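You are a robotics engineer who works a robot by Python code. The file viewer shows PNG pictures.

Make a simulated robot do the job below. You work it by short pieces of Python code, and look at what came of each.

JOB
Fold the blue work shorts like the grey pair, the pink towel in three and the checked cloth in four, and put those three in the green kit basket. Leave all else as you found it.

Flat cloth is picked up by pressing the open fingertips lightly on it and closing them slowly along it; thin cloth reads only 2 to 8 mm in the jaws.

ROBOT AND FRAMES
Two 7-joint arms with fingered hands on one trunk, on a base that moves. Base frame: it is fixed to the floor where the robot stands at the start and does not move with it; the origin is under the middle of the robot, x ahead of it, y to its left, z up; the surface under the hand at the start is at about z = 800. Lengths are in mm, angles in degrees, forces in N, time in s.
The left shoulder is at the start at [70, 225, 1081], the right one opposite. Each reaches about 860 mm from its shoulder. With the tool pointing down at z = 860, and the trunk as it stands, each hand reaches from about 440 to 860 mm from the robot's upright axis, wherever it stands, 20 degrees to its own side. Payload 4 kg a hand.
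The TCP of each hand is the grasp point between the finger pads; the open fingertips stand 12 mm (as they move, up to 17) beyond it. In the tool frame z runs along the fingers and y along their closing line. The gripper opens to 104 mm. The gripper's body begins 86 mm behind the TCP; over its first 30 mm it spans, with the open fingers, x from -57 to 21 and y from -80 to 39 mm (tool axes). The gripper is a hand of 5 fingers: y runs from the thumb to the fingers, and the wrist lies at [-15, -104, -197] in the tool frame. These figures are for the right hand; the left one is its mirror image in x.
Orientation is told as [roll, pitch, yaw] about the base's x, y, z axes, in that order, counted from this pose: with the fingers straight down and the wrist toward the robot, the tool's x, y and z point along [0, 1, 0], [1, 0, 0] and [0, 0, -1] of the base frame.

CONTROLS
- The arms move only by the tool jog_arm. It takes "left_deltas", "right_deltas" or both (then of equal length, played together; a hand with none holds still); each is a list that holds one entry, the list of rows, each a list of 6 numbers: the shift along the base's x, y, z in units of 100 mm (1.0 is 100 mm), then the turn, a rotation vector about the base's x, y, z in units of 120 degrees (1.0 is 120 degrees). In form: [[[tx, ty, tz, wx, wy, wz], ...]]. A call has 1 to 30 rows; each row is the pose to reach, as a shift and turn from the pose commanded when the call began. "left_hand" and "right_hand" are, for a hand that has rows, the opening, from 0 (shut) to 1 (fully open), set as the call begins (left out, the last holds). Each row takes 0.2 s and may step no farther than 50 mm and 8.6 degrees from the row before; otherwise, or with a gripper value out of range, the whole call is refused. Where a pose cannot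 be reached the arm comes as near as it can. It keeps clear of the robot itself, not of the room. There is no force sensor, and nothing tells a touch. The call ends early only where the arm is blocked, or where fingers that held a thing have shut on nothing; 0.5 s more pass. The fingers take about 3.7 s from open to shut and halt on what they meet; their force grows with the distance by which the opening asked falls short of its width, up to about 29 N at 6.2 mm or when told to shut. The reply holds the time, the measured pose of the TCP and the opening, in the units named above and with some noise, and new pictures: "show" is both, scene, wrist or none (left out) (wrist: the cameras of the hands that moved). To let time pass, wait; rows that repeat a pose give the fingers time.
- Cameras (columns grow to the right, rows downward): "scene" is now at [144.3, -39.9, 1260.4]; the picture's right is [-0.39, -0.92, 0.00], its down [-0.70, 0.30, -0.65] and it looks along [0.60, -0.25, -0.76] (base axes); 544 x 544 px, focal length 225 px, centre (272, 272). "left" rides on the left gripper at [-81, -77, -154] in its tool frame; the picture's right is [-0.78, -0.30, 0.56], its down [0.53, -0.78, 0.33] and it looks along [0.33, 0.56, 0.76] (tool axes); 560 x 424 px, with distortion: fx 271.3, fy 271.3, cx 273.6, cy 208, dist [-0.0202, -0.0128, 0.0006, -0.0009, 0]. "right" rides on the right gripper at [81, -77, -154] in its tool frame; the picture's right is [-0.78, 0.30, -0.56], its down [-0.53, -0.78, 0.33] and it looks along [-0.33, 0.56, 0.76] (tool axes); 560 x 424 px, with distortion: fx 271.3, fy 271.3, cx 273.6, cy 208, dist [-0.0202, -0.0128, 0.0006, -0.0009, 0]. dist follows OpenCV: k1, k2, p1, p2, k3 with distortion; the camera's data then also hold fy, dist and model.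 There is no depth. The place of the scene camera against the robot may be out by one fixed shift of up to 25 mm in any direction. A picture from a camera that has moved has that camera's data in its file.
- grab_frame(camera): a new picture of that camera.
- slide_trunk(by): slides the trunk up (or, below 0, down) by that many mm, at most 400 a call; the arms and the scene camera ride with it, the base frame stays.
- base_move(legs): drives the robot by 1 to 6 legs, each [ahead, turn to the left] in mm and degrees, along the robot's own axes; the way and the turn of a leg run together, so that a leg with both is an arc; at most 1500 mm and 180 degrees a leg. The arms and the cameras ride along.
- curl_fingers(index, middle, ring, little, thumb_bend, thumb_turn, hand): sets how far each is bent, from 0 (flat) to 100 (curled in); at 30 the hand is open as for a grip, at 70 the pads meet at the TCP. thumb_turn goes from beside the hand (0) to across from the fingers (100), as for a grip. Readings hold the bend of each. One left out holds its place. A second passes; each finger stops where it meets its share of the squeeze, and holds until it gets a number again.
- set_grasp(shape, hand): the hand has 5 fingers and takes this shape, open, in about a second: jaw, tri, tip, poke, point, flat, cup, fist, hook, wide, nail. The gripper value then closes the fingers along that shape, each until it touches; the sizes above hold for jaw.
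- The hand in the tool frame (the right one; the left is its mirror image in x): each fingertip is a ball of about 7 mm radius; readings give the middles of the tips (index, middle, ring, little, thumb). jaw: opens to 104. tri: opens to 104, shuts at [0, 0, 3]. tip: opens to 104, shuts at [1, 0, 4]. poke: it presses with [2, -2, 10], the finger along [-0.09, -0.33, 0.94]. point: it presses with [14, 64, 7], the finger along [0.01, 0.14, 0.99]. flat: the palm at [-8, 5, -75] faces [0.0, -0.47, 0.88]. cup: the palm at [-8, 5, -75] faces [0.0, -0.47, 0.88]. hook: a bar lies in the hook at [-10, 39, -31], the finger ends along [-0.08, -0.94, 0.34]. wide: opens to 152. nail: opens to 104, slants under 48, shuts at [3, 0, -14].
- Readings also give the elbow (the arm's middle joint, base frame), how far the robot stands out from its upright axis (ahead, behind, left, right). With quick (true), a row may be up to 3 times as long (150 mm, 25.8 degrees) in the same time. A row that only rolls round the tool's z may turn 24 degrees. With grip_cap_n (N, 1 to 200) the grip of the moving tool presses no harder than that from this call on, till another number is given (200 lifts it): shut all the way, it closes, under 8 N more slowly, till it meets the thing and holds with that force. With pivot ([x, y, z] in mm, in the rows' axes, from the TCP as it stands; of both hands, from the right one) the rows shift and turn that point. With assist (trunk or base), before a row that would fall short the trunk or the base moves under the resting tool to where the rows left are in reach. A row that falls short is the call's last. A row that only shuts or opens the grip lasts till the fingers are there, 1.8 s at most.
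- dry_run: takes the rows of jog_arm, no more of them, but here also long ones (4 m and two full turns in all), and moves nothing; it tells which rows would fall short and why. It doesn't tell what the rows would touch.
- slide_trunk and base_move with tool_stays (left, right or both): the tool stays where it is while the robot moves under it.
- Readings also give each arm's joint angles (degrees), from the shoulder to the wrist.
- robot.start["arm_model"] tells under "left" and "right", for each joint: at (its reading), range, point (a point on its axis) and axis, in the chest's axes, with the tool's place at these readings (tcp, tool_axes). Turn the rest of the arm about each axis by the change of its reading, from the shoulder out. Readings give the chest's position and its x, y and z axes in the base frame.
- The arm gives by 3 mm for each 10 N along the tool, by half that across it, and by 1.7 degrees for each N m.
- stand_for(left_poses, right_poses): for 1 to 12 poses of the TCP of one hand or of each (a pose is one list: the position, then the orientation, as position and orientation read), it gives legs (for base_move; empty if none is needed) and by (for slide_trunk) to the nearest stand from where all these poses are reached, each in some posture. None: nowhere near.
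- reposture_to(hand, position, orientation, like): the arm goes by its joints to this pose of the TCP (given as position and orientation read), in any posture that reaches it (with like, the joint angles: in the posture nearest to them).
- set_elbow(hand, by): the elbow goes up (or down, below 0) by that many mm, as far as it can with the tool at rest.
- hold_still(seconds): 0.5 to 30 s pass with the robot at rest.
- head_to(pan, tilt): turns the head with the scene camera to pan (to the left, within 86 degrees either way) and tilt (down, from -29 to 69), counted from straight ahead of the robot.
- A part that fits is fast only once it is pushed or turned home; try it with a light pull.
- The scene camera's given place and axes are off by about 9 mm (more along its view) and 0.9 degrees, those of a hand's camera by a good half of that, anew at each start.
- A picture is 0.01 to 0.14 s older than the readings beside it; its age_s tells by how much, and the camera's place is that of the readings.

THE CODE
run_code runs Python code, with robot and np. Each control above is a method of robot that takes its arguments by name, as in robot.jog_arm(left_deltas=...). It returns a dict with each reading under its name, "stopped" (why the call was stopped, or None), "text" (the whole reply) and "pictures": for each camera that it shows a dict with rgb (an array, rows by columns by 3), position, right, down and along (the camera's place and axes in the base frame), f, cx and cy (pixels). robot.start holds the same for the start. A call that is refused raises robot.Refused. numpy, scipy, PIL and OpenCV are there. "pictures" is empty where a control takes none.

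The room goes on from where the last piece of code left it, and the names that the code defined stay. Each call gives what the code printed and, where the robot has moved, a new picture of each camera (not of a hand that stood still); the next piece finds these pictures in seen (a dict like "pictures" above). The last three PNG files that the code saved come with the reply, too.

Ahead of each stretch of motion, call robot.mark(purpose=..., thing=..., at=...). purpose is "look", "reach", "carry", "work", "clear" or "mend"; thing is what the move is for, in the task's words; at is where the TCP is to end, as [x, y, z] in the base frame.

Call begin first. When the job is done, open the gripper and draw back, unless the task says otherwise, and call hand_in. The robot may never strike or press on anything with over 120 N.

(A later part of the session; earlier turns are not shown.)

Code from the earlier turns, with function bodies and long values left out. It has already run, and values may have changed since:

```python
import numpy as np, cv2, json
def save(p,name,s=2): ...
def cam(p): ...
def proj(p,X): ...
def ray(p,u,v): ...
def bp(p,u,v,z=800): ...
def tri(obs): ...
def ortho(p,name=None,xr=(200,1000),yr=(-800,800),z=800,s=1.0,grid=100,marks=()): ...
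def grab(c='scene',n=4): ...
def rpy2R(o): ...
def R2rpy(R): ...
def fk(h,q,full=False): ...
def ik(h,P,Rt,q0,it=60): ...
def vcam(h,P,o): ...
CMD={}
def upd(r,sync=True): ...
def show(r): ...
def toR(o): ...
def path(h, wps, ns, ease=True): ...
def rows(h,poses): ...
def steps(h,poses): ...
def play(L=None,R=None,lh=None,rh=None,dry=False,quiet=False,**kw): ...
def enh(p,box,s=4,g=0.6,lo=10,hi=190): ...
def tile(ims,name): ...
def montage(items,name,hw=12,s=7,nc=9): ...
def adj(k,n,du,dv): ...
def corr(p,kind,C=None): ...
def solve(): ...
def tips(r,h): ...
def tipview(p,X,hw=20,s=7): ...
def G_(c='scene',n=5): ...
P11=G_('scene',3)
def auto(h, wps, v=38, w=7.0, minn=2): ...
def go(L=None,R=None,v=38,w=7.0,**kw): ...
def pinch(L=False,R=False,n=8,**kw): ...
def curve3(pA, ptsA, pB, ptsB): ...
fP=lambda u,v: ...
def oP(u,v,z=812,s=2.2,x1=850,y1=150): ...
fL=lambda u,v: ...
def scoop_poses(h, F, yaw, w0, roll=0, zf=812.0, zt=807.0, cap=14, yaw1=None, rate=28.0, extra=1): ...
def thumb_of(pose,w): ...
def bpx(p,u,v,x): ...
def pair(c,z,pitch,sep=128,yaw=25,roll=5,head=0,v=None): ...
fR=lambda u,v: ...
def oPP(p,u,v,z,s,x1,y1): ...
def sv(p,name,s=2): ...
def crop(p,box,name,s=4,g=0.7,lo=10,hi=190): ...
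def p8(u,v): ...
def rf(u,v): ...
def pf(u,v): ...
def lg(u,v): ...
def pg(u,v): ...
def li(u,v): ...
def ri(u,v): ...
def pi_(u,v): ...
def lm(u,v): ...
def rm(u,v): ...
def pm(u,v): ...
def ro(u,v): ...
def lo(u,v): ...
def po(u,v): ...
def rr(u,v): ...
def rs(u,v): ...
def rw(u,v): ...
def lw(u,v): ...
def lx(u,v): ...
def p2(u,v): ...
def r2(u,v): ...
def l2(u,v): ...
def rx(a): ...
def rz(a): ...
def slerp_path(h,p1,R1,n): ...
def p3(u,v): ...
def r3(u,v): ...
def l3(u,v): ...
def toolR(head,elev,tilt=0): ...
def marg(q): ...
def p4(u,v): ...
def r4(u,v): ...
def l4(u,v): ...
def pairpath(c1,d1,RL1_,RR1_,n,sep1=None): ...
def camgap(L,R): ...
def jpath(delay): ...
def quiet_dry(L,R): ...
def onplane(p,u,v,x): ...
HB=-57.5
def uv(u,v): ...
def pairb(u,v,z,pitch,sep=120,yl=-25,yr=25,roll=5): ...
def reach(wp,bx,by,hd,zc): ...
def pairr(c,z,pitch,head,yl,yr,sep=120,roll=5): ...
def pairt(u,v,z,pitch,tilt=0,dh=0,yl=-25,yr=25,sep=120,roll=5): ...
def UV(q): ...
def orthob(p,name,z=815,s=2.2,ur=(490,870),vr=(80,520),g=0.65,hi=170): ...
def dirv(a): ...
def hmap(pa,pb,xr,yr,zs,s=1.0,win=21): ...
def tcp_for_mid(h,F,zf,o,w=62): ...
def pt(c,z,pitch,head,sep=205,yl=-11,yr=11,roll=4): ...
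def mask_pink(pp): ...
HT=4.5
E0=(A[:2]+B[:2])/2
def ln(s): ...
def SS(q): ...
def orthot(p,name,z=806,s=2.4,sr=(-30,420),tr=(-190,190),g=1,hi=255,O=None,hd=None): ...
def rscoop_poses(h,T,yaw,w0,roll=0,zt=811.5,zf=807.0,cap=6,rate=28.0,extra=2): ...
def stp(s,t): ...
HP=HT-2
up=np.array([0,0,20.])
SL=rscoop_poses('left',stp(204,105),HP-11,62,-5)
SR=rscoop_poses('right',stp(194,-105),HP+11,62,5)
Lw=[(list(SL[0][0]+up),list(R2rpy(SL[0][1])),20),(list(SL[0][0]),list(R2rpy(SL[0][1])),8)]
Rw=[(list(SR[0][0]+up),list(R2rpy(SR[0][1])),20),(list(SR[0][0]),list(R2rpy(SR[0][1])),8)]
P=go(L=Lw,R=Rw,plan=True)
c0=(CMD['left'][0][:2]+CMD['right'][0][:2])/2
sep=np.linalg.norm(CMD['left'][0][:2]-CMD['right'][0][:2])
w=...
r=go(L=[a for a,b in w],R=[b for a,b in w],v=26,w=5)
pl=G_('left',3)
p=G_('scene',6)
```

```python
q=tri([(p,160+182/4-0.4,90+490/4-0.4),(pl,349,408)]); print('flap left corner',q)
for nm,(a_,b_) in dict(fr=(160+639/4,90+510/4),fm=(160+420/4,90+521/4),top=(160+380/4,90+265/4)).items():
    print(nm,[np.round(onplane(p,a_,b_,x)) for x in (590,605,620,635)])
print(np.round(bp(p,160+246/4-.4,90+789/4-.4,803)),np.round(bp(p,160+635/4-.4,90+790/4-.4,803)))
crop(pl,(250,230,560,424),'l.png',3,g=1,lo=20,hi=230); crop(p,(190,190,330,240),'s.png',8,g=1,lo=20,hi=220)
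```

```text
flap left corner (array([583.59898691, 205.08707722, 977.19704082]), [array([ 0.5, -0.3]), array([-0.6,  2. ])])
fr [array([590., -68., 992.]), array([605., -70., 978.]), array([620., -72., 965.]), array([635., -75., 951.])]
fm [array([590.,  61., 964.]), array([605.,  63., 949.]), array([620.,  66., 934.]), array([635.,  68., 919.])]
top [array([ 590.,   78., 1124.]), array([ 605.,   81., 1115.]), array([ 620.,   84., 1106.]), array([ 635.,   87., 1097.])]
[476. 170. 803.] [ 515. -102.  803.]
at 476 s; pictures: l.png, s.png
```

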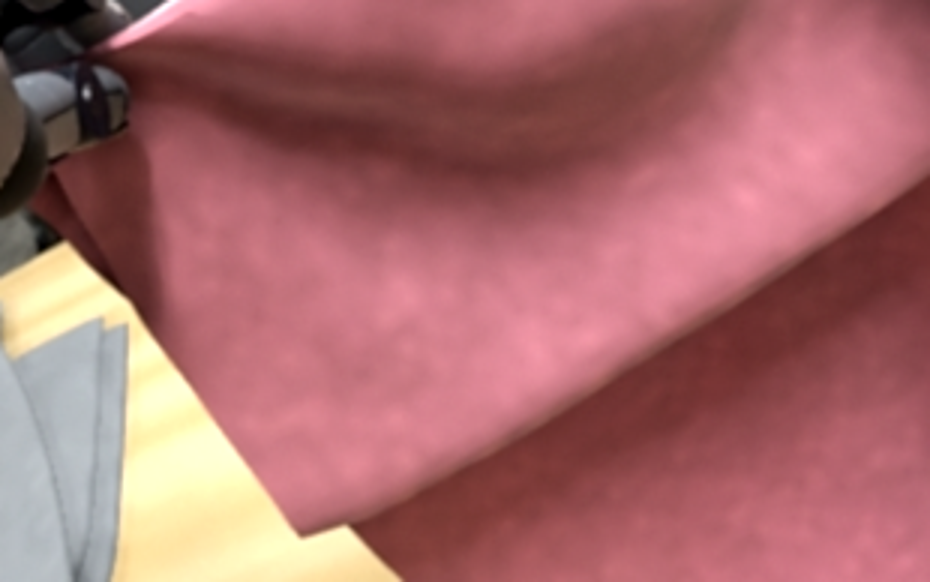

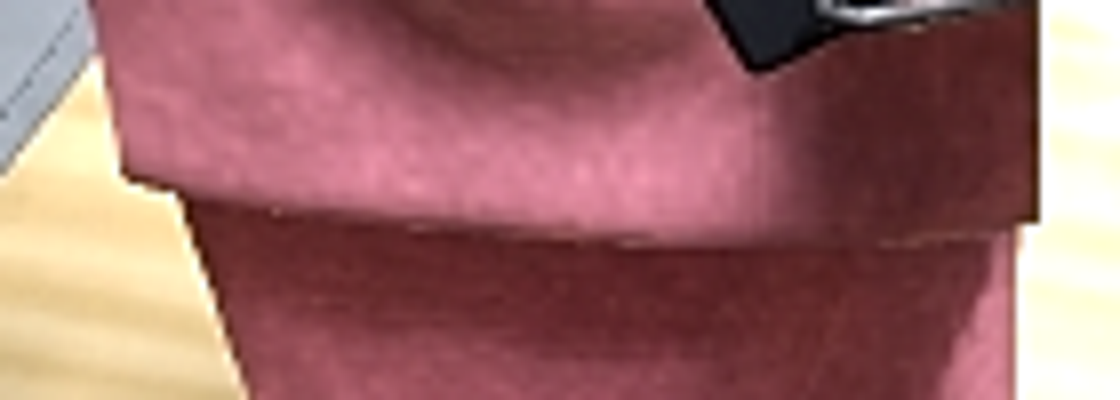

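```python
c1=np.array([630.,70.])
w=[pt(c1,1290,-45,HP,sep=208,roll=5)]
P=go(L=[a for a,b in w],R=[b for a,b in w],v=32,w=5,plan=True)
offs_=[22,30,-5,-35,-5,32,5,-30,-12,0,0]
for h in('left','right'):
    pos,Rm=P[h][-1]
    P[h]=P[h]+[(pos+np.array([*dirv(HP),0])*o_,Rm) for o_ in offs_]
print(quiet_dry(P['left'],P['right']),steps('left',P['left']))
robot.mark(purpose='mend',thing='pink towel',at=[round(float(x)) for x in w[-1][0][0]])
r=play(P['left'],P['right'])
print(r['left_fingertips'][4],r['right_fingertips'][4])
pl=G_('left',3); pr=G_('right',3); p=G_('scene',6)
crop(p,(160,20,360,240),'s.png',4,g=0.9,lo=5,hi=220)
```

```text
every row is in reach (np.float64(36.99999999999998), np.float64(0.9615384615384703))
t 480.4 stopped None chest [40.8, -16.8, 1189.1] base [38.3, -14.8, 7.0]
  left [625.6, 171.8, 1289.6] [-5.2, -45.0, -8.6] w 0.0 q [97.4, 49.5, -67.2, 115.2, 43.7, -58.3, 60.2] elb [277.0, 480.0, 1226.0]
  right [634.4, -32.3, 1289.0] [5.0, -44.8, 13.7] w 0.0 q [103.2, 42.2, -72.7, 118.8, 35.9, -74.4, 72.9] elb [410.0, -407.0, 1254.0]
[0.7, -11.6, 2.9] [2.5, -11.0, 2.8]
at 481 s; pictures: scene, right, left, s.png
```

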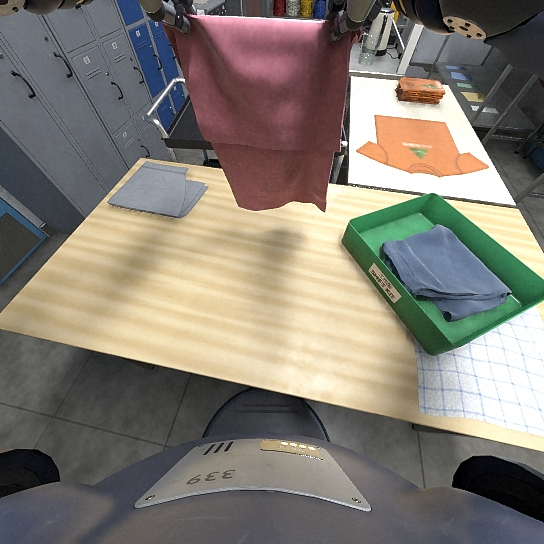

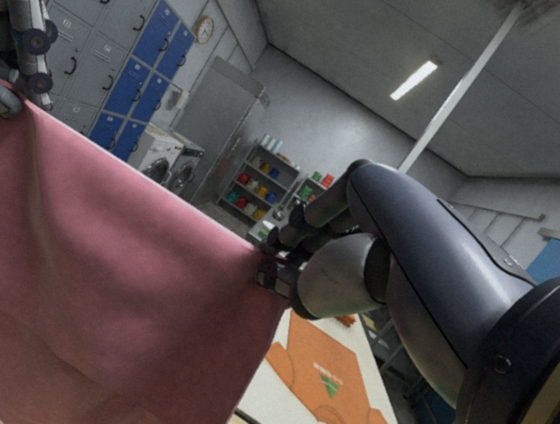

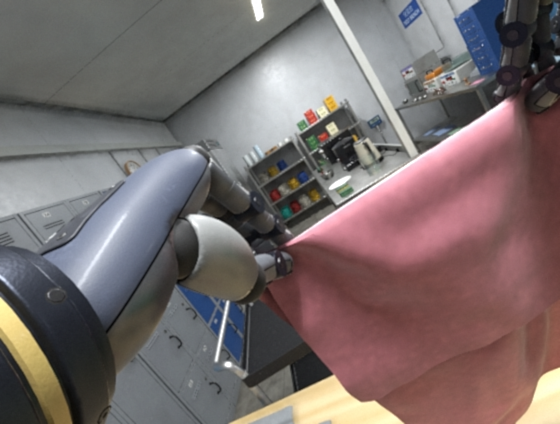

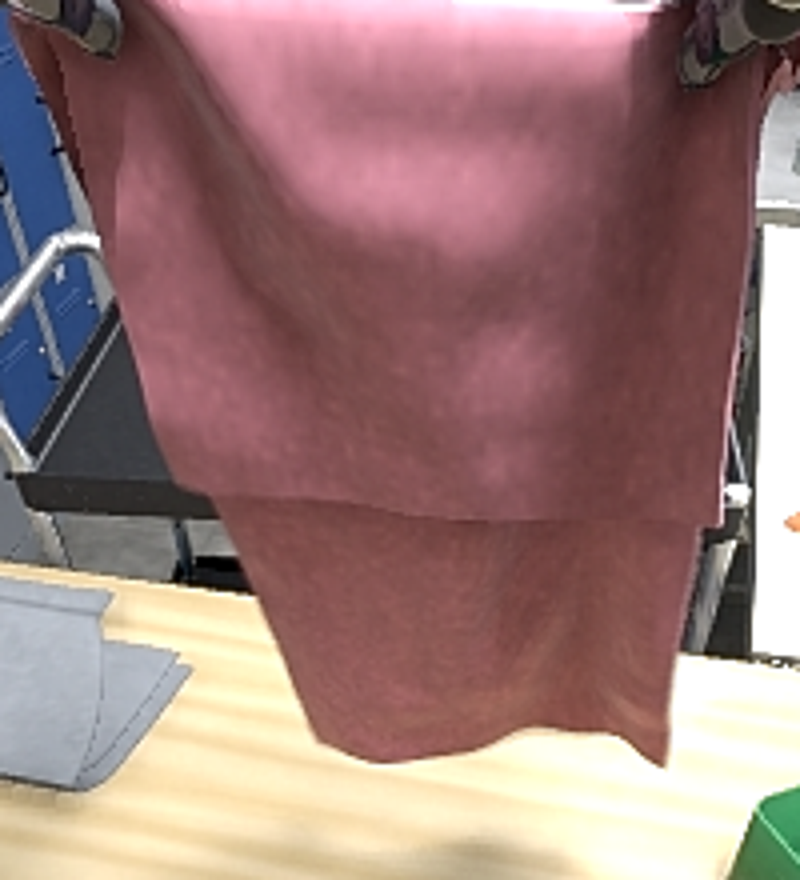

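```python
p=G_('scene',6); pl=G_('left',4)
crop(p,(185,100,350,225),'s.png',6,g=0.9,lo=5,hi=200); crop(pl,(250,230,560,424),'l.png',3,g=1,lo=20,hi=230)
```

```text
at 484 s; pictures: s.png, l.png
```

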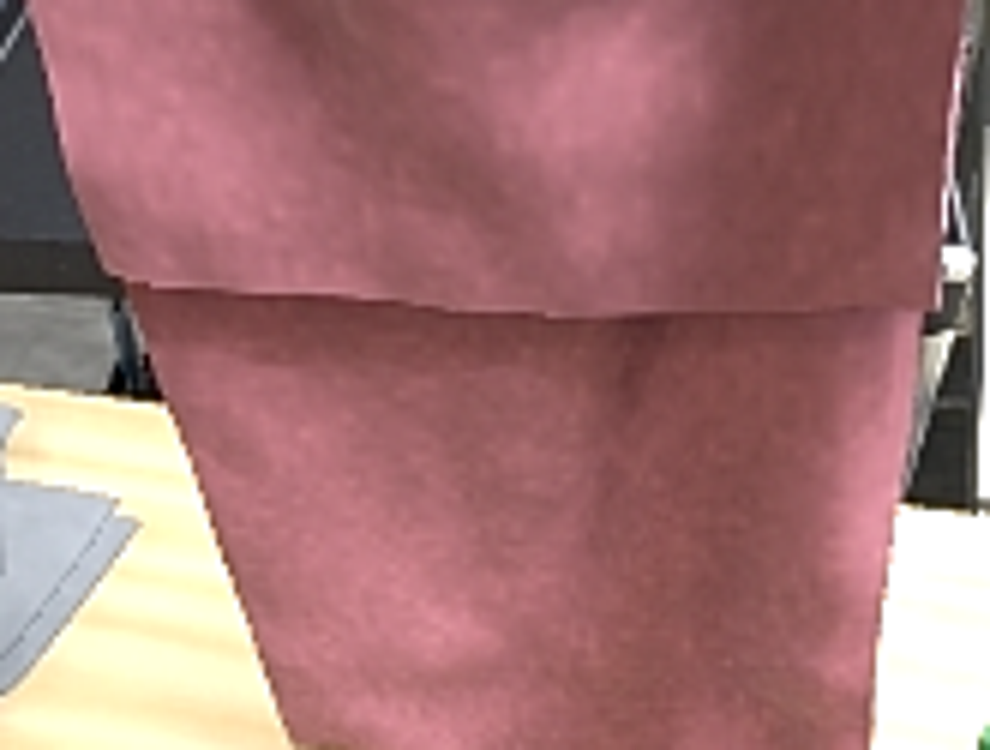

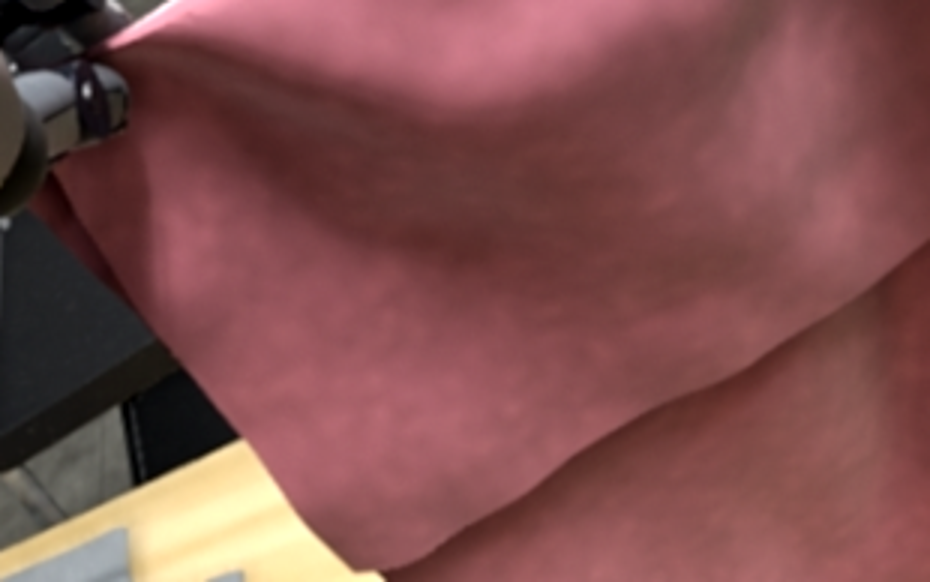

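```python
q=tri([(p,185+105/6-0.4,100+272/6-0.4),(pl,250+355/3-.3,230+570/3-.3)]); print('flap left corner',q)
for nm,(a_,b_) in dict(fr=(185+937/6,100+310/6),fm=(185+520/6,100+316/6)).items():
    print(nm,[np.round(onplane(p,a_,b_,x)) for x in (605,620,635,650)])
M=mask_pink(p)
for u_ in (245,260,280,300,320):
    v_=np.where(M[:260,u_])[0].max(); print(u_,v_,[np.round(onplane(p,u_,v_+.5,x)) for x in (620,640,660)])
```

```text
flap left corner (array([ 631.50392071,  192.4905006 , 1112.15294386]), [array([ 0.9, -0.3]), array([-1.1,  2. ])])
fr [array([ 605.,  -77., 1137.]), array([ 620.,  -80., 1129.]), array([ 635.,  -82., 1121.]), array([ 650.,  -85., 1113.])]
fm [array([ 605.,   49., 1124.]), array([ 620.,   51., 1115.]), array([ 635.,   53., 1107.]), array([ 650.,   54., 1098.])]
245 223 [array([620., 121., 912.]), array([640., 127., 891.]), array([660., 133., 871.])]
260 225 [array([620.,  80., 911.]), array([640.,  84., 890.]), array([660.,  88., 869.])]
280 224 [array([620.,  25., 923.]), array([640.,  27., 903.]), array([660.,  28., 883.])]
300 225 [array([620., -27., 928.]), array([640., -28., 908.]), array([660., -29., 887.])]
320 226 [array([620., -79., 932.]), array([640., -82., 912.]), array([660., -86., 892.])]
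at 484 s; pictures: none, as the robot has not moved
```

```python
robot.mark(purpose='carry',thing='pink towel',at=[540,-370,1290])
r=robot.base_move(legs=[[0,-52]]); upd(r); show(r)
print(r['left_fingertips'][4],r['right_fingertips'][4],UV(CMD['left'][0]),UV(CMD['right'][0]))
p=G_('scene',6)
crop(p,(120,100,380,330),'s.png',4,g=0.8,lo=5,hi=200)
```

```text
t 486.6 stopped None chest [40.3, -17.3, 1189.1] base [42.0, -15.3, -45.4]
  left [547.0, -366.0, 1289.5] [-5.2, -45.0, -61.0] w 0.0 q [97.3, 49.4, -67.2, 115.1, 43.6, -58.3, 60.2] elb [578.0, 99.0, 1226.0]
  right [390.5, -497.2, 1289.3] [5.1, -44.8, -38.8] w 0.0 q [103.2, 42.1, -72.7, 118.7, 35.8, -74.6, 72.9] elb [-42.0, -548.0, 1254.0]
[-2.5, -10.6, 2.4] [-1.3, -10.7, 3.2] [ 603.  265. 1290.] [ 629.   62. 1289.]
at 487 s; pictures: scene, right, left, s.png
```

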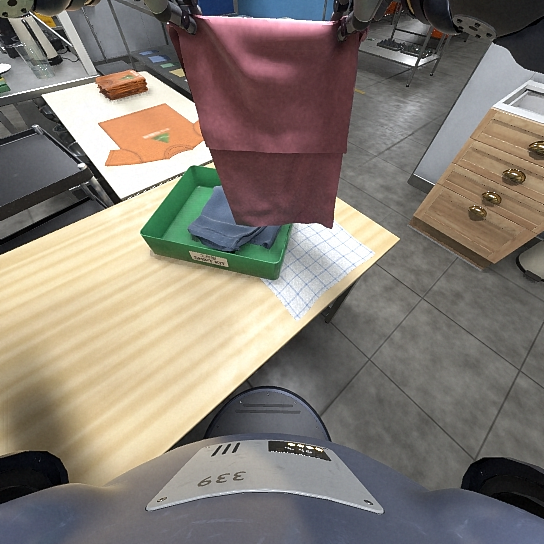

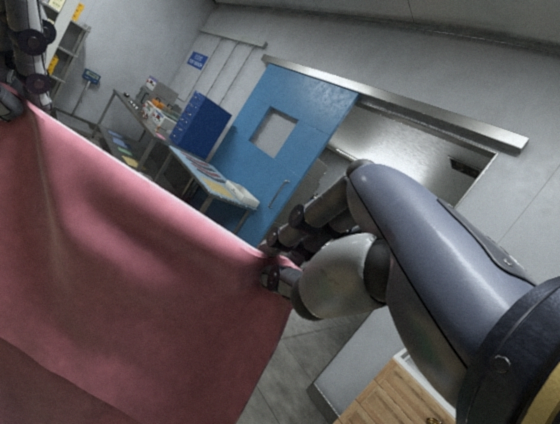

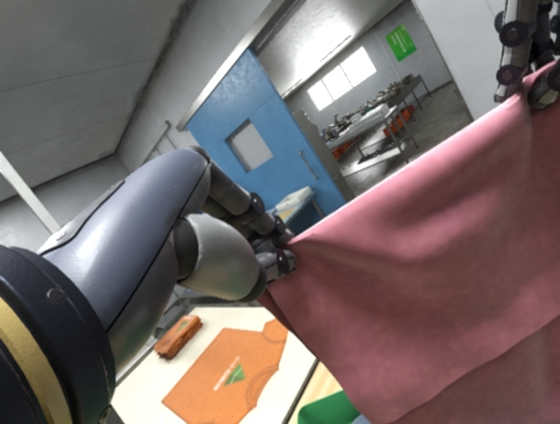

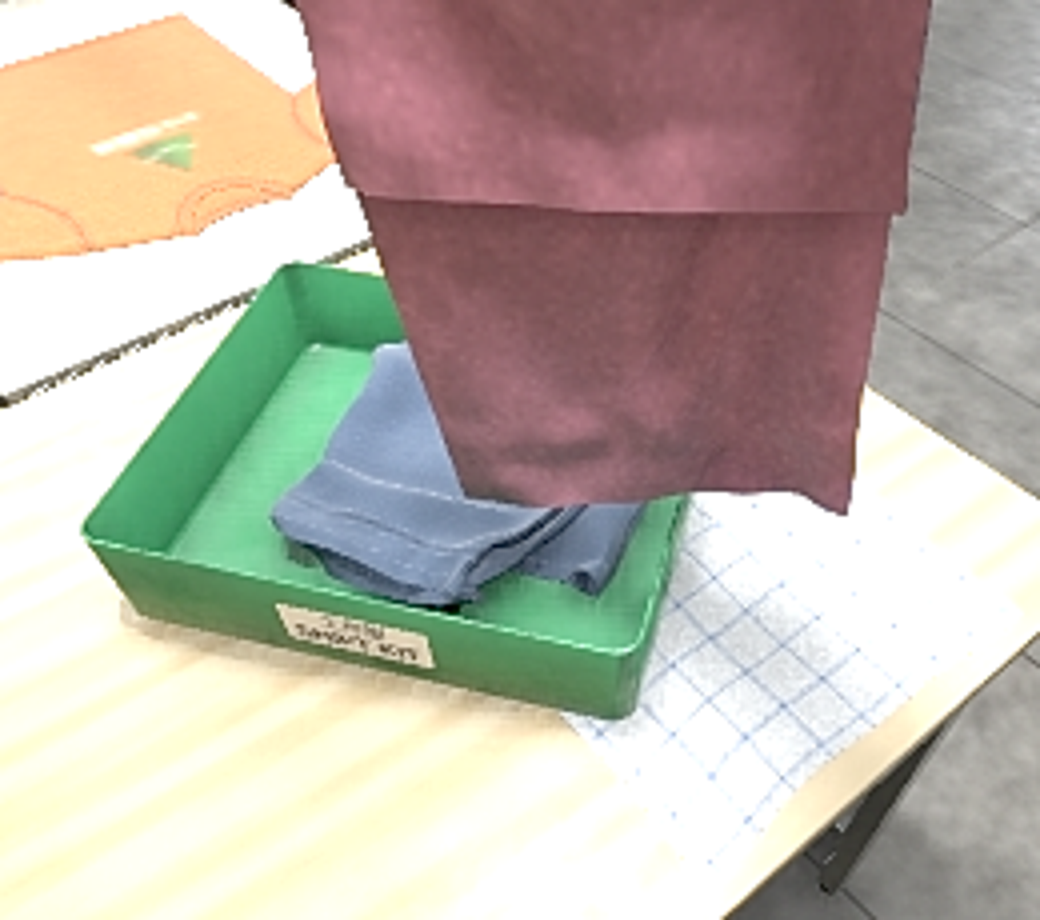

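```python
def tb(u,v,z,pitch,dh=-3,sep=208): return pt(uv(u,v),z,pitch,HB+dh,sep=sep,roll=5)
w=[tb(600,285,1292,-45),tb(590,292,1225,-45),tb(600,292,1200,-45),tb(690,288,1165,-46)]
wall=w+[tb(760,284,1090,-50),tb(805,282,1020,-52),tb(740,285,940,-40),tb(645,290,870,-22)]
P=go(L=[a for a,b in wall],R=[b for a,b in wall],v=24,w=5,plan=True); t=quiet_dry(P['left'],P['right']); print(t,camgap(P['left'],P['right']))
if 'every row' in t:
    robot.mark(purpose='carry',thing='pink towel',at=[round(float(x)) for x in w[-1][0][0]])
    r=go(L=[a for a,b in w],R=[b for a,b in w],v=19,w=4)
    p=G_('scene',6)
    crop(p,(130,110,330,290),'s.png',5,g=0.8,lo=5,hi=200)
```

```text
every row is in reach 126.11797415206898
t 492.4 stopped None chest [40.8, -16.9, 1188.2] base [42.0, -15.3, -45.4]
  left [702.6, -376.9, 1164.3] [-5.2, -45.9, -71.4] w 0.0 q [83.2, 54.8, -73.5, 87.6, 80.6, -17.8, 8.5] elb [578.0, 128.0, 1170.0]
  right [524.8, -476.0, 1164.9] [4.8, -46.1, -49.1] w 0.0 q [96.3, 16.7, -91.0, 98.9, 12.9, -82.1, 92.6] elb [101.0, -505.0, 1224.0]
at 492 s; pictures: scene, right, left, s.png
```

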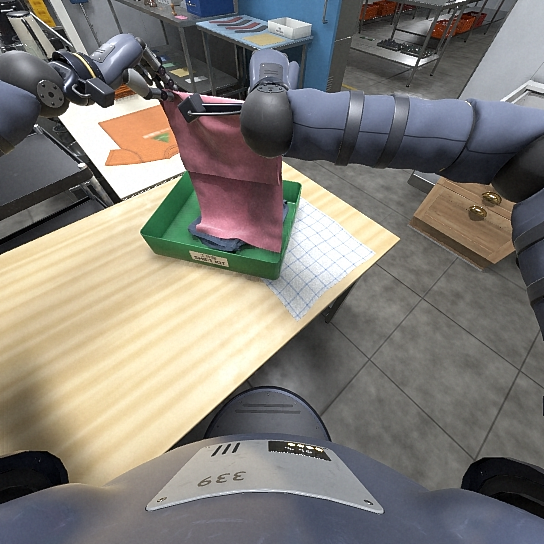

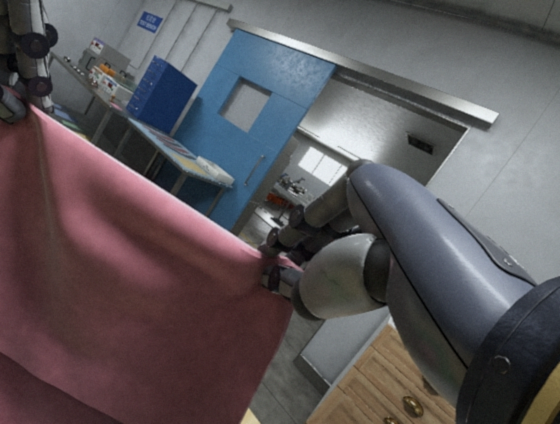

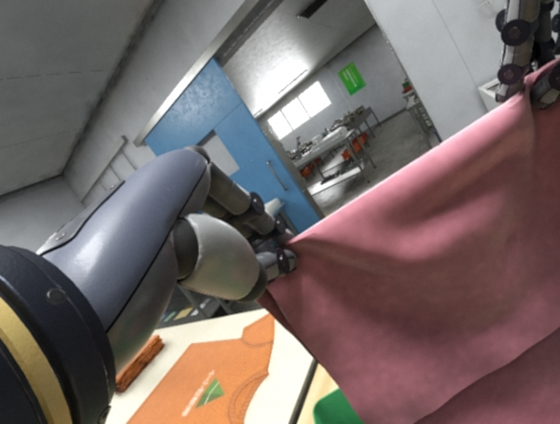

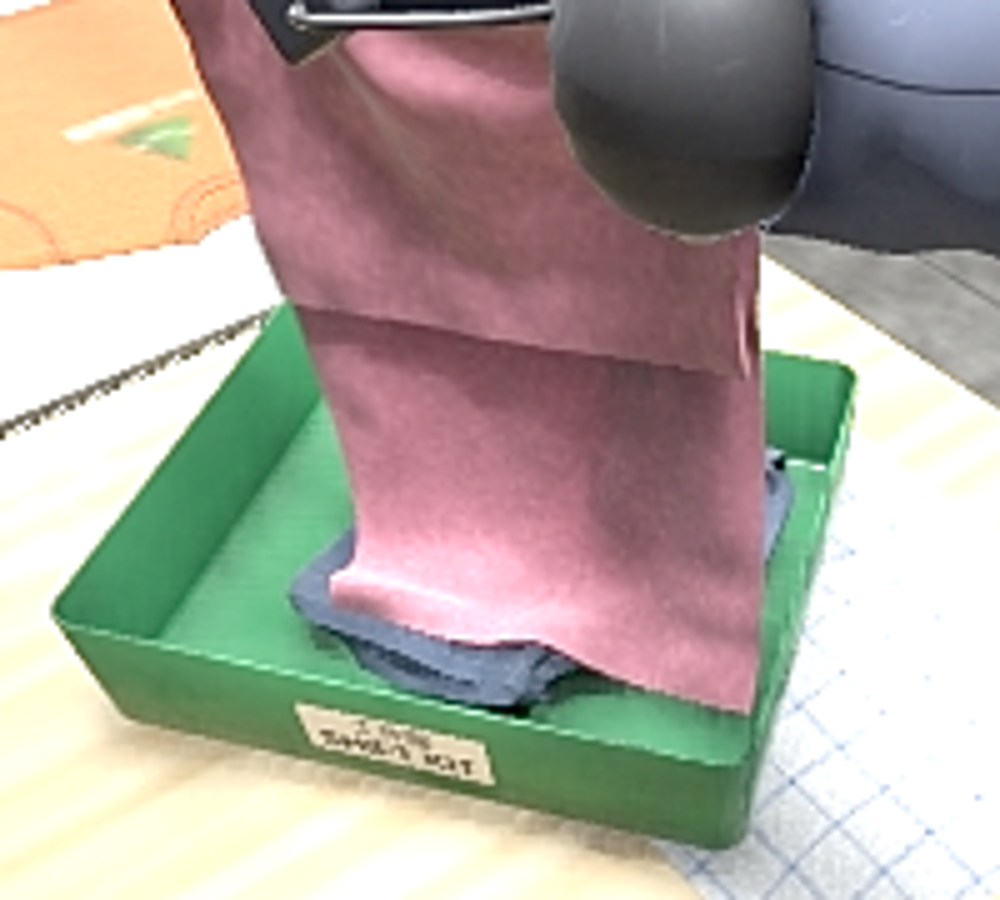

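```python
for nm,(a_,b_) in dict(L=(130+330/5-.4,110+606/5-.4),M=(130+530/5-.4,110+645/5-.4),R=(130+751/5-.4,110+713/5-.4),rimA=(130+735/5,110+765/5),rimB=(130+52/5,110+615/5)).items():
    print(nm,[UV(bp(p,a_,b_,z)) for z in (808,825,840,890)])
```

```text
L [array([627., 404., 808.]), array([614., 393., 825.]), array([602., 384., 840.]), array([562., 352., 890.])]
M [array([627., 267., 808.]), array([613., 261., 825.]), array([601., 255., 840.]), array([561., 236., 890.])]
R [array([607., 119., 808.]), array([594., 117., 825.]), array([582., 115., 840.]), array([544., 109., 890.])]
rimA [array([565., 119., 808.]), array([553., 117., 825.]), array([543., 115., 840.]), array([509., 109., 890.])]
rimB [array([576., 572., 808.]), array([564., 556., 825.]), array([554., 542., 840.]), array([518., 495., 890.])]
at 492 s; pictures: none, as the robot has not moved
```

```python
w=[tb(750,275,1100,-49,dh=-2),tb(798,268,1043,-52,dh=-1),tb(775,268,1000,-47,dh=0),tb(700,268,930,-36,dh=0),tb(618,268,870,-22,dh=0)]
P=go(L=[a for a,b in w],R=[b for a,b in w],v=20,w=4,plan=True); t=quiet_dry(P['left'],P['right']); print(t,camgap(P['left'],P['right']),len(P['left']))
for h,sx in(('left',-1),('right',1)):
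    pos,Rm=P[h][-1]
    print(h,[UV(pos+Rm@np.array([sx*x,y,z])) for x,y,z in((-57,-80,-86),(21,-80,-86),(-57,39,-86),(-49,10,-12),(-15,-139,-197),(81,-77,-154))])
if 'every row' in t:
    robot.mark(purpose='work',thing='pink towel',at=[round(float(x)) for x in w[-1][0][0]])
    r=play(P['left'],P['right'])
    p=G_('scene',6); pl=G_('left',4); pr=G_('right',4)
    crop(p,(130,130,330,290),'s.png',5,g=0.8,lo=5,hi=200)
    crop(pl,(200,0,560,330),'l.png',3,g=0.8,lo=3,hi=220);crop(pr,(0,30,400,424),'r.png',2,g=0.8,lo=3,hi=200)
```

```text
every row is in reach 126.11797415206905 22
left [array([528., 455., 915.]), array([510., 379., 921.]), array([636., 434., 959.]), array([634., 420., 881.]), array([426., 442., 999.]), array([476., 331., 990.])]
right [array([528.,  81., 915.]), array([510., 157., 921.]), array([636., 102., 959.]), array([634., 116., 881.]), array([426.,  94., 999.]), array([476., 205., 990.])]
t 499.7 stopped None chest [40.8, -16.9, 1188.6] base [42.0, -15.3, -45.4]
  left [644.6, -322.1, 869.8] [-5.4, -22.2, -68.4] w 0.0 q [99.3, 46.0, -137.6, 92.5, 146.8, 15.0, -36.8] elb [579.0, 83.0, 1213.0]
  right [473.0, -431.1, 870.6] [5.0, -22.6, -46.3] w 0.0 q [73.2, 18.0, -101.7, 97.8, 9.3, -74.6, 102.8] elb [85.0, -500.0, 1092.0]
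at 500 s; pictures: scene, right, left, s.png, l.png, r.png
```

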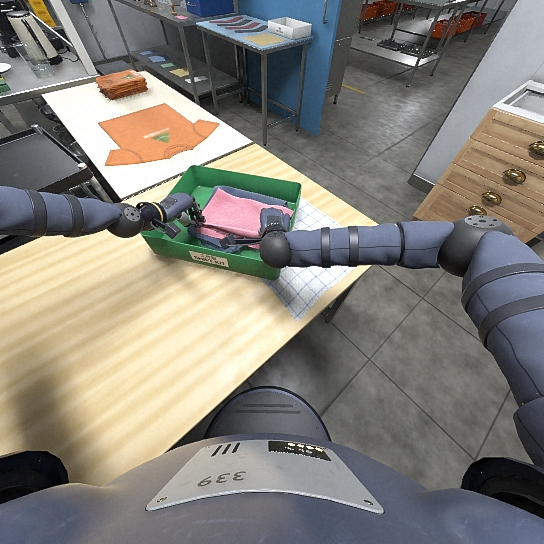

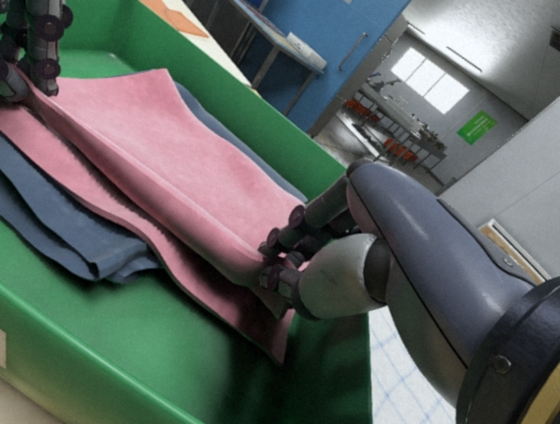

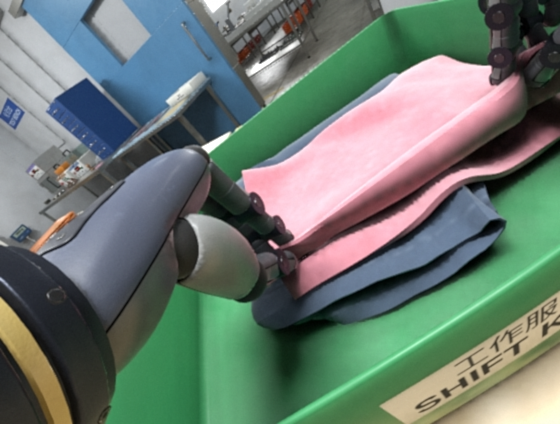

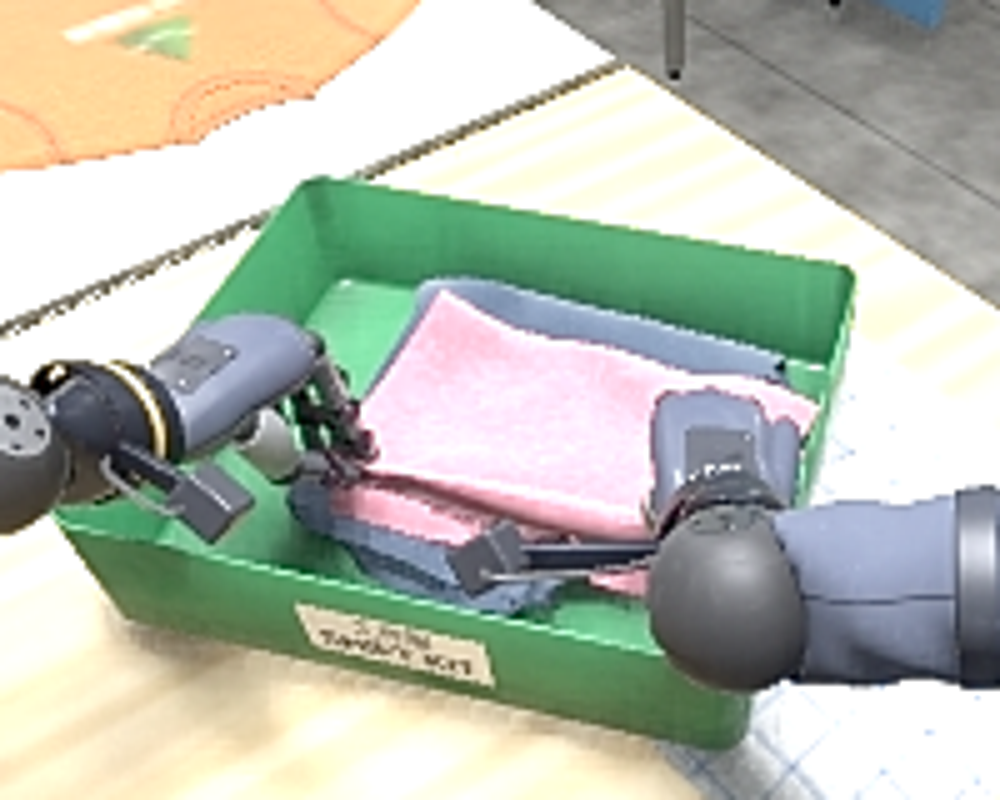

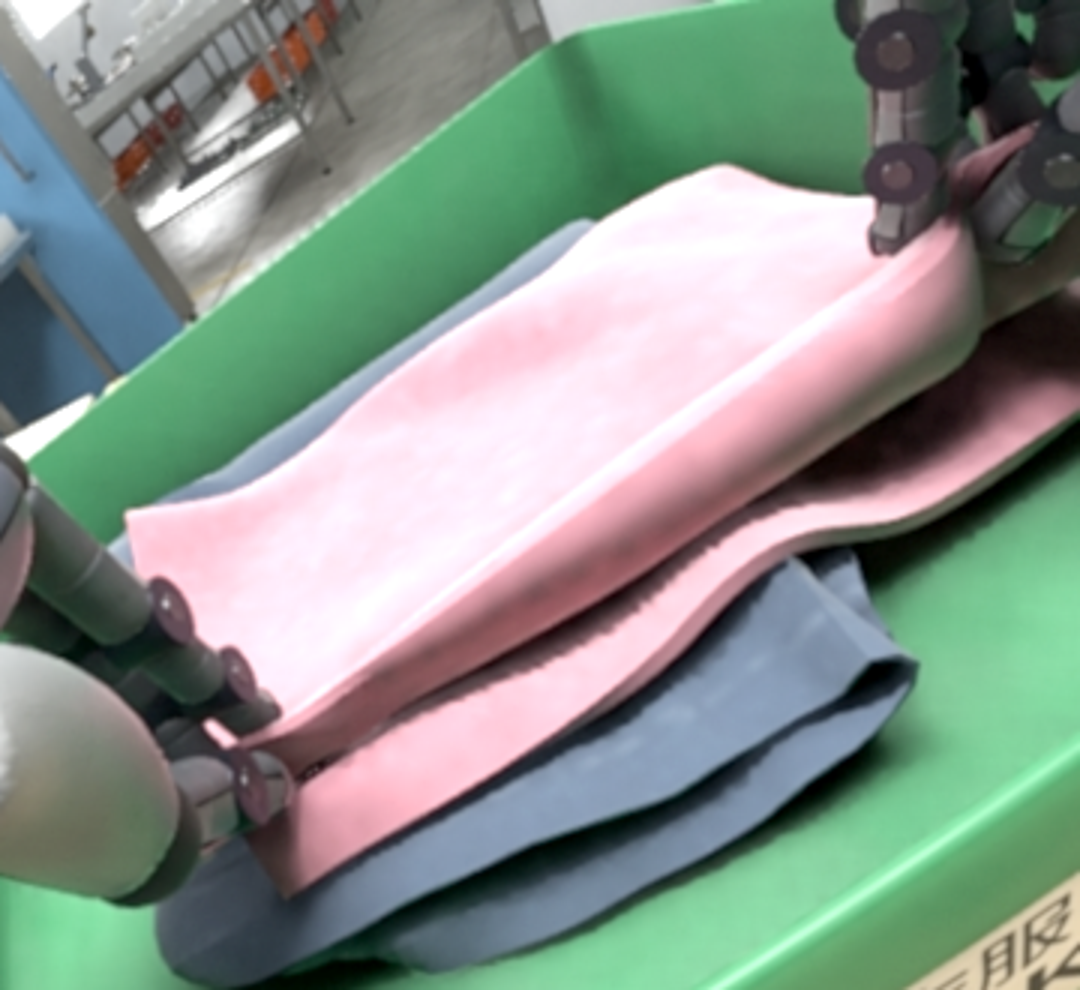

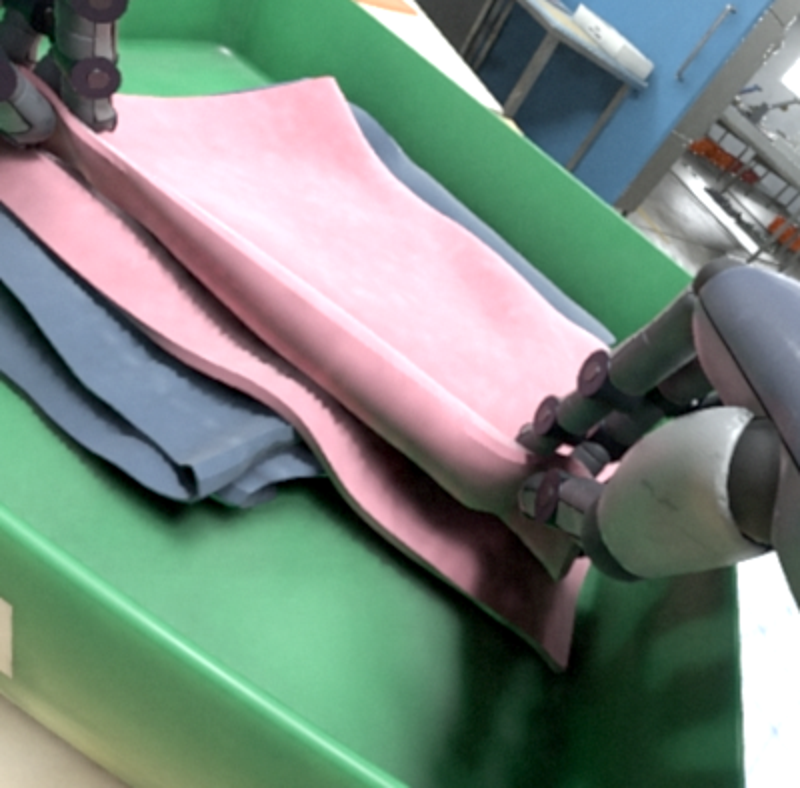

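```python
robot.mark(purpose='clear',thing='pink towel',at=[round(x) for x in uv(600,380)]+[990])
w=[tb(610,268,866,-19,dh=0)]
P={h:slerp_path(h,np.array(w[0][i][0]),rpy2R(w[0][i][1]),6) for i,h in enumerate(('left','right'))}
r=play(P['left'],P['right'],lh=0.5,rh=0.5,quiet=True)
w=[tb(598,268,890,-12,dh=0,sep=212),tb(570,275,990,-5,dh=5,sep=260)]
P=go(L=[a for a,b in w],R=[b for a,b in w],v=24,w=5,plan=True); t=quiet_dry(P['left'],P['right']); print(t,camgap(P['left'],P['right']))
r=play(P['left'],P['right'])
p=G_('scene',6); pl=G_('left',4); pr=G_('right',4)
orthob(pl,'l.png',z=845,g=0.9,hi=240); orthob(pr,'r.png',z=845,g=0.9,hi=220)
```

```text
left hand would fall short: row 2, 3, 4, 5, 6, 7 (row 2: joint 3, 5 at its end (1 is at the shoulder); short b 120.93848097146982
t 502.9 stopped None chest [41.0, -16.6, 1189.2] base [42.0, -15.3, -45.4]
  left [638.6, -307.2, 880.5] [-5.1, -14.4, -68.8] w 52.2 q [108.5, 42.4, -146.5, 94.4, 165.1, 9.4, -47.4] elb [573.0, 70.0, 1253.0]
  right [458.9, -417.1, 887.9] [4.8, -12.8, -46.3] w 51.8 q [76.0, 19.1, -97.4, 100.3, 23.8, -75.9, 96.3] elb [83.0, -507.0, 1110.0]
at 503 s; pictures: scene, right, left, l.png, r.png
```

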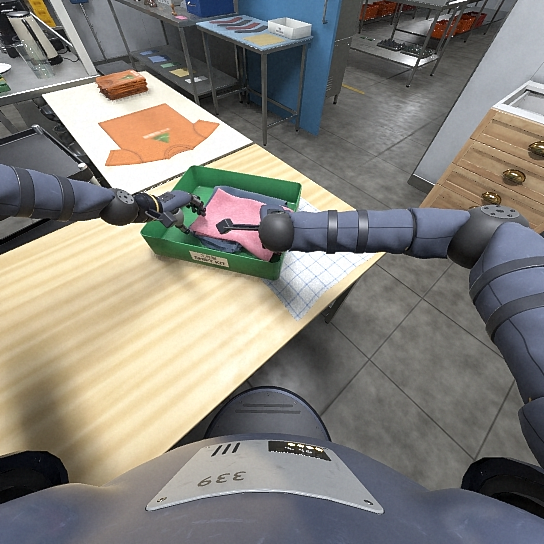

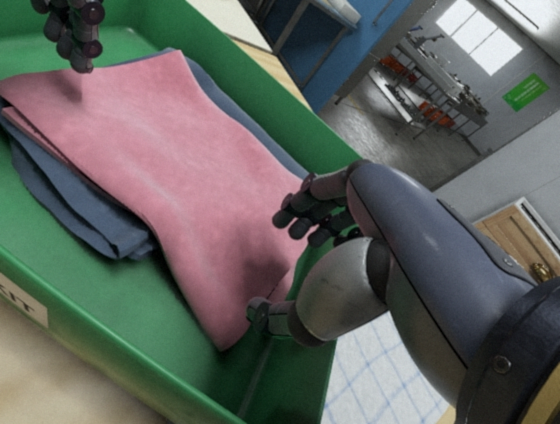

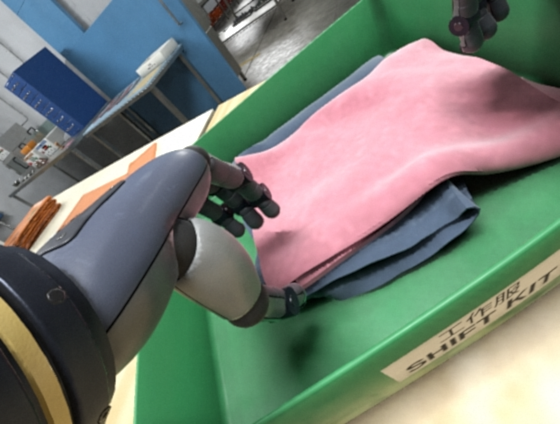

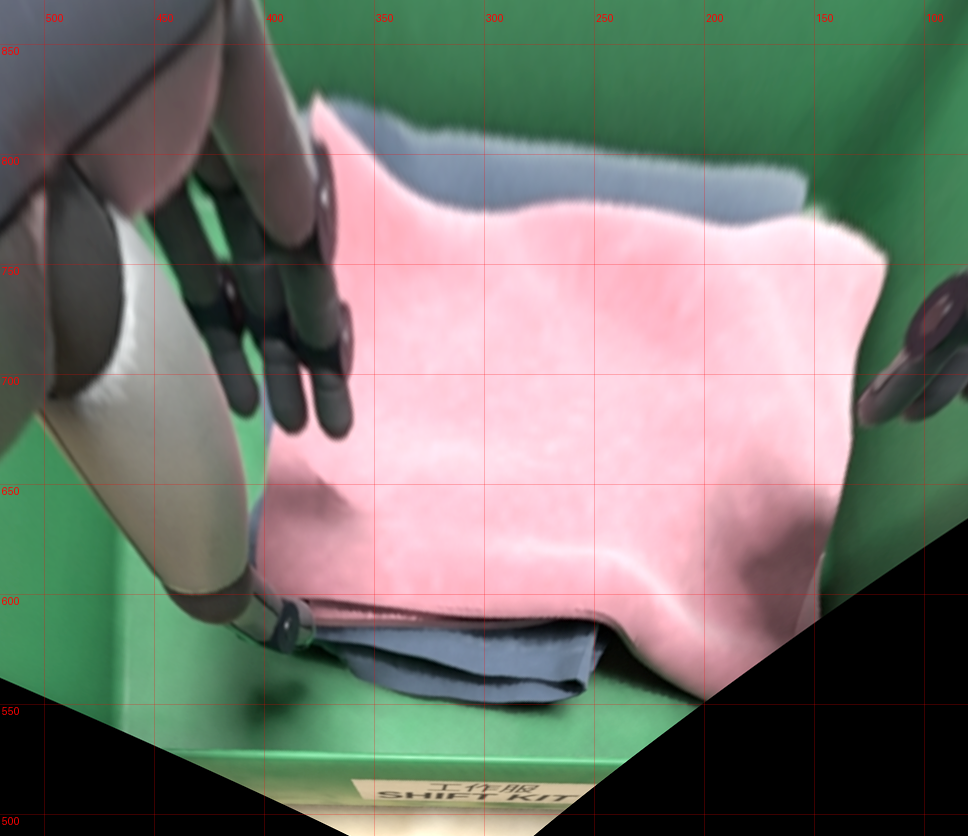

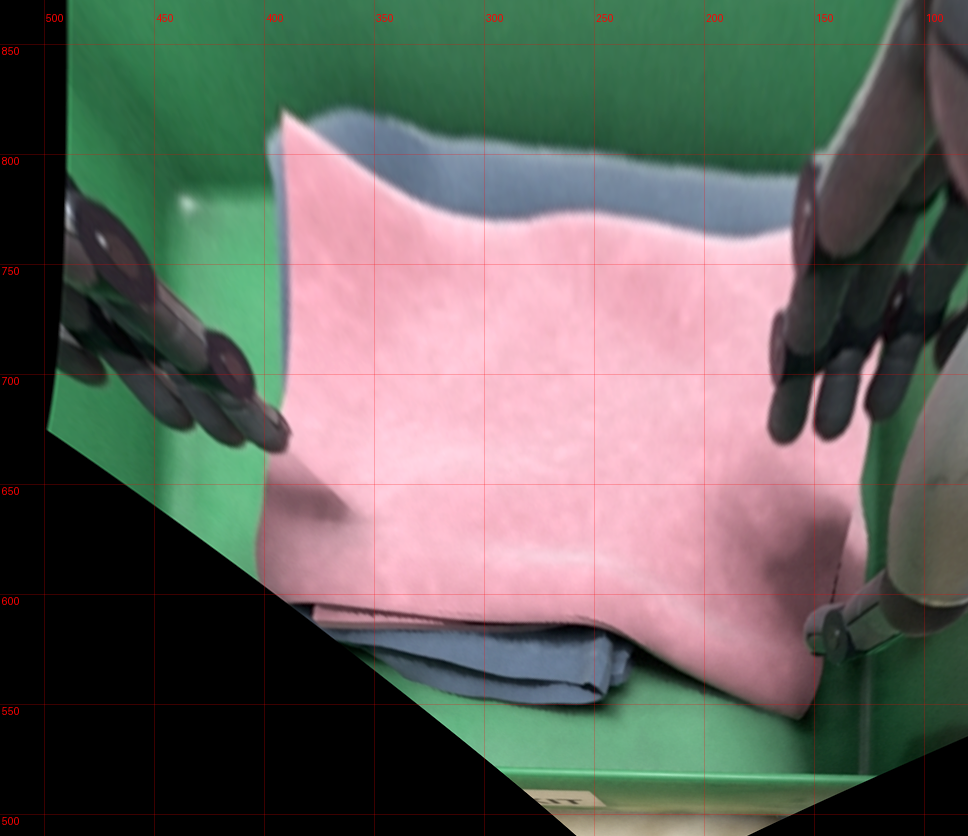

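```python
upd(r)
print(r['text'][:400])
robot.mark(purpose='mend',thing='left arm posture',at=[round(float(x)) for x in CMD['left'][0]])
r=robot.set_elbow(hand='left',by=-140); upd(r); show(r)
```

```text
t: 502.9
left_position: [638.6, -307.2, 880.5]
left_orientation: [-5.1, -14.4, -68.8]
left_width: 52.2
left_shape: jaw
left_bend: [50.0, 50.0, 50.0, 50.0, 50.0, 100.0]
left_fingertips: [[-6.1, 33.0, 4.4], [11.4, 33.2, 3.9], [26.8, 33.1, 0.1], [42.7, 36.0, -11.8], [-0.5, -34.1, 2.5]]
left_joint angles: [108.5, 42.4, -146.5, 94.4, 165.1, 9.4, -47.4]
left_elbow: [573.0, 70.0, 1253.0]
left hand out of
t 503.3 stopped None chest [40.6, -16.7, 1189.3] base [42.0, -15.3, -45.4]
  left [638.4, -307.3, 880.5] [-5.1, -14.4, -68.8] w 52.2 q [108.5, 42.4, -146.5, 94.4, 165.0, 9.4, -47.3] elb [573.0, 70.0, 1253.0]
  right [458.7, -417.2, 887.7] [4.8, -12.8, -46.3] w 51.8 q [76.0, 19.1, -97.4, 100.3, 23.7, -75.9, 96.3] elb [83.0, -507.0, 1110.0]
at 503 s; pictures: scene
```

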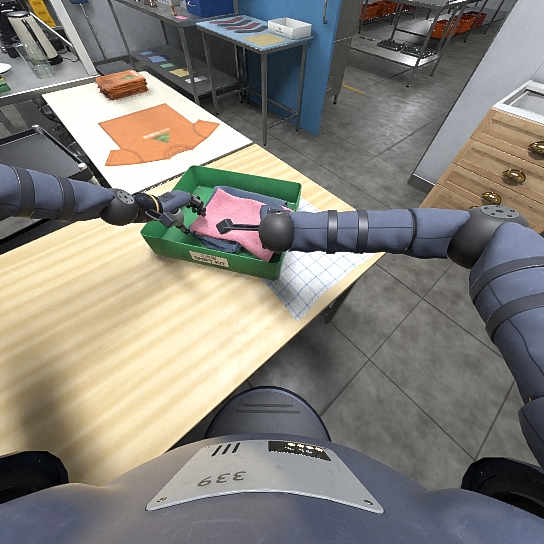

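```python
p=G_('scene',8)
print(r['text'][400:1500])
pp=P11
ortho(pp,'o1.png',(180,620),(-780,-250),802,2,grid=50)
```

```text
 reach, approached as far as the arm can: row 1
right_position: [458.7, -417.2, 887.7]
right_orientation: [4.8, -12.8, -46.3]
right_width: 51.8
right_shape: jaw
right_bend: [50.0, 50.0, 50.0, 50.0, 50.0, 100.0]
right_fingertips: [[6.4, 33.1, 3.8], [-11.1, 32.8, 4.0], [-28.0, 33.1, -0.4], [-42.5, 35.2, -12.0], [0.3, -33.8, 3.5]]
right_joint angles: [76.0, 19.1, -97.4, 100.3, 23.7, -75.9, 96.3]
right_elbow: [83.0, -507.0, 1110.0]
trunk travel left (down, up): [-684.0, 256.0]
robot x, y, heading: [42.0, -15.3, -45.4]
stands out: [690.0, 270.0, 520.0, 370.0]
chest position: [40.6, -16.7, 1189.3]
chest axes: [[0.7034, -0.7108, -0.0001], [0.7108, 0.7034, -0.0002], [0.0002, 0.0001, 1.0]]
head pan, tilt: [0.0, 58.0]
at 503 s; pictures: o1.png
```

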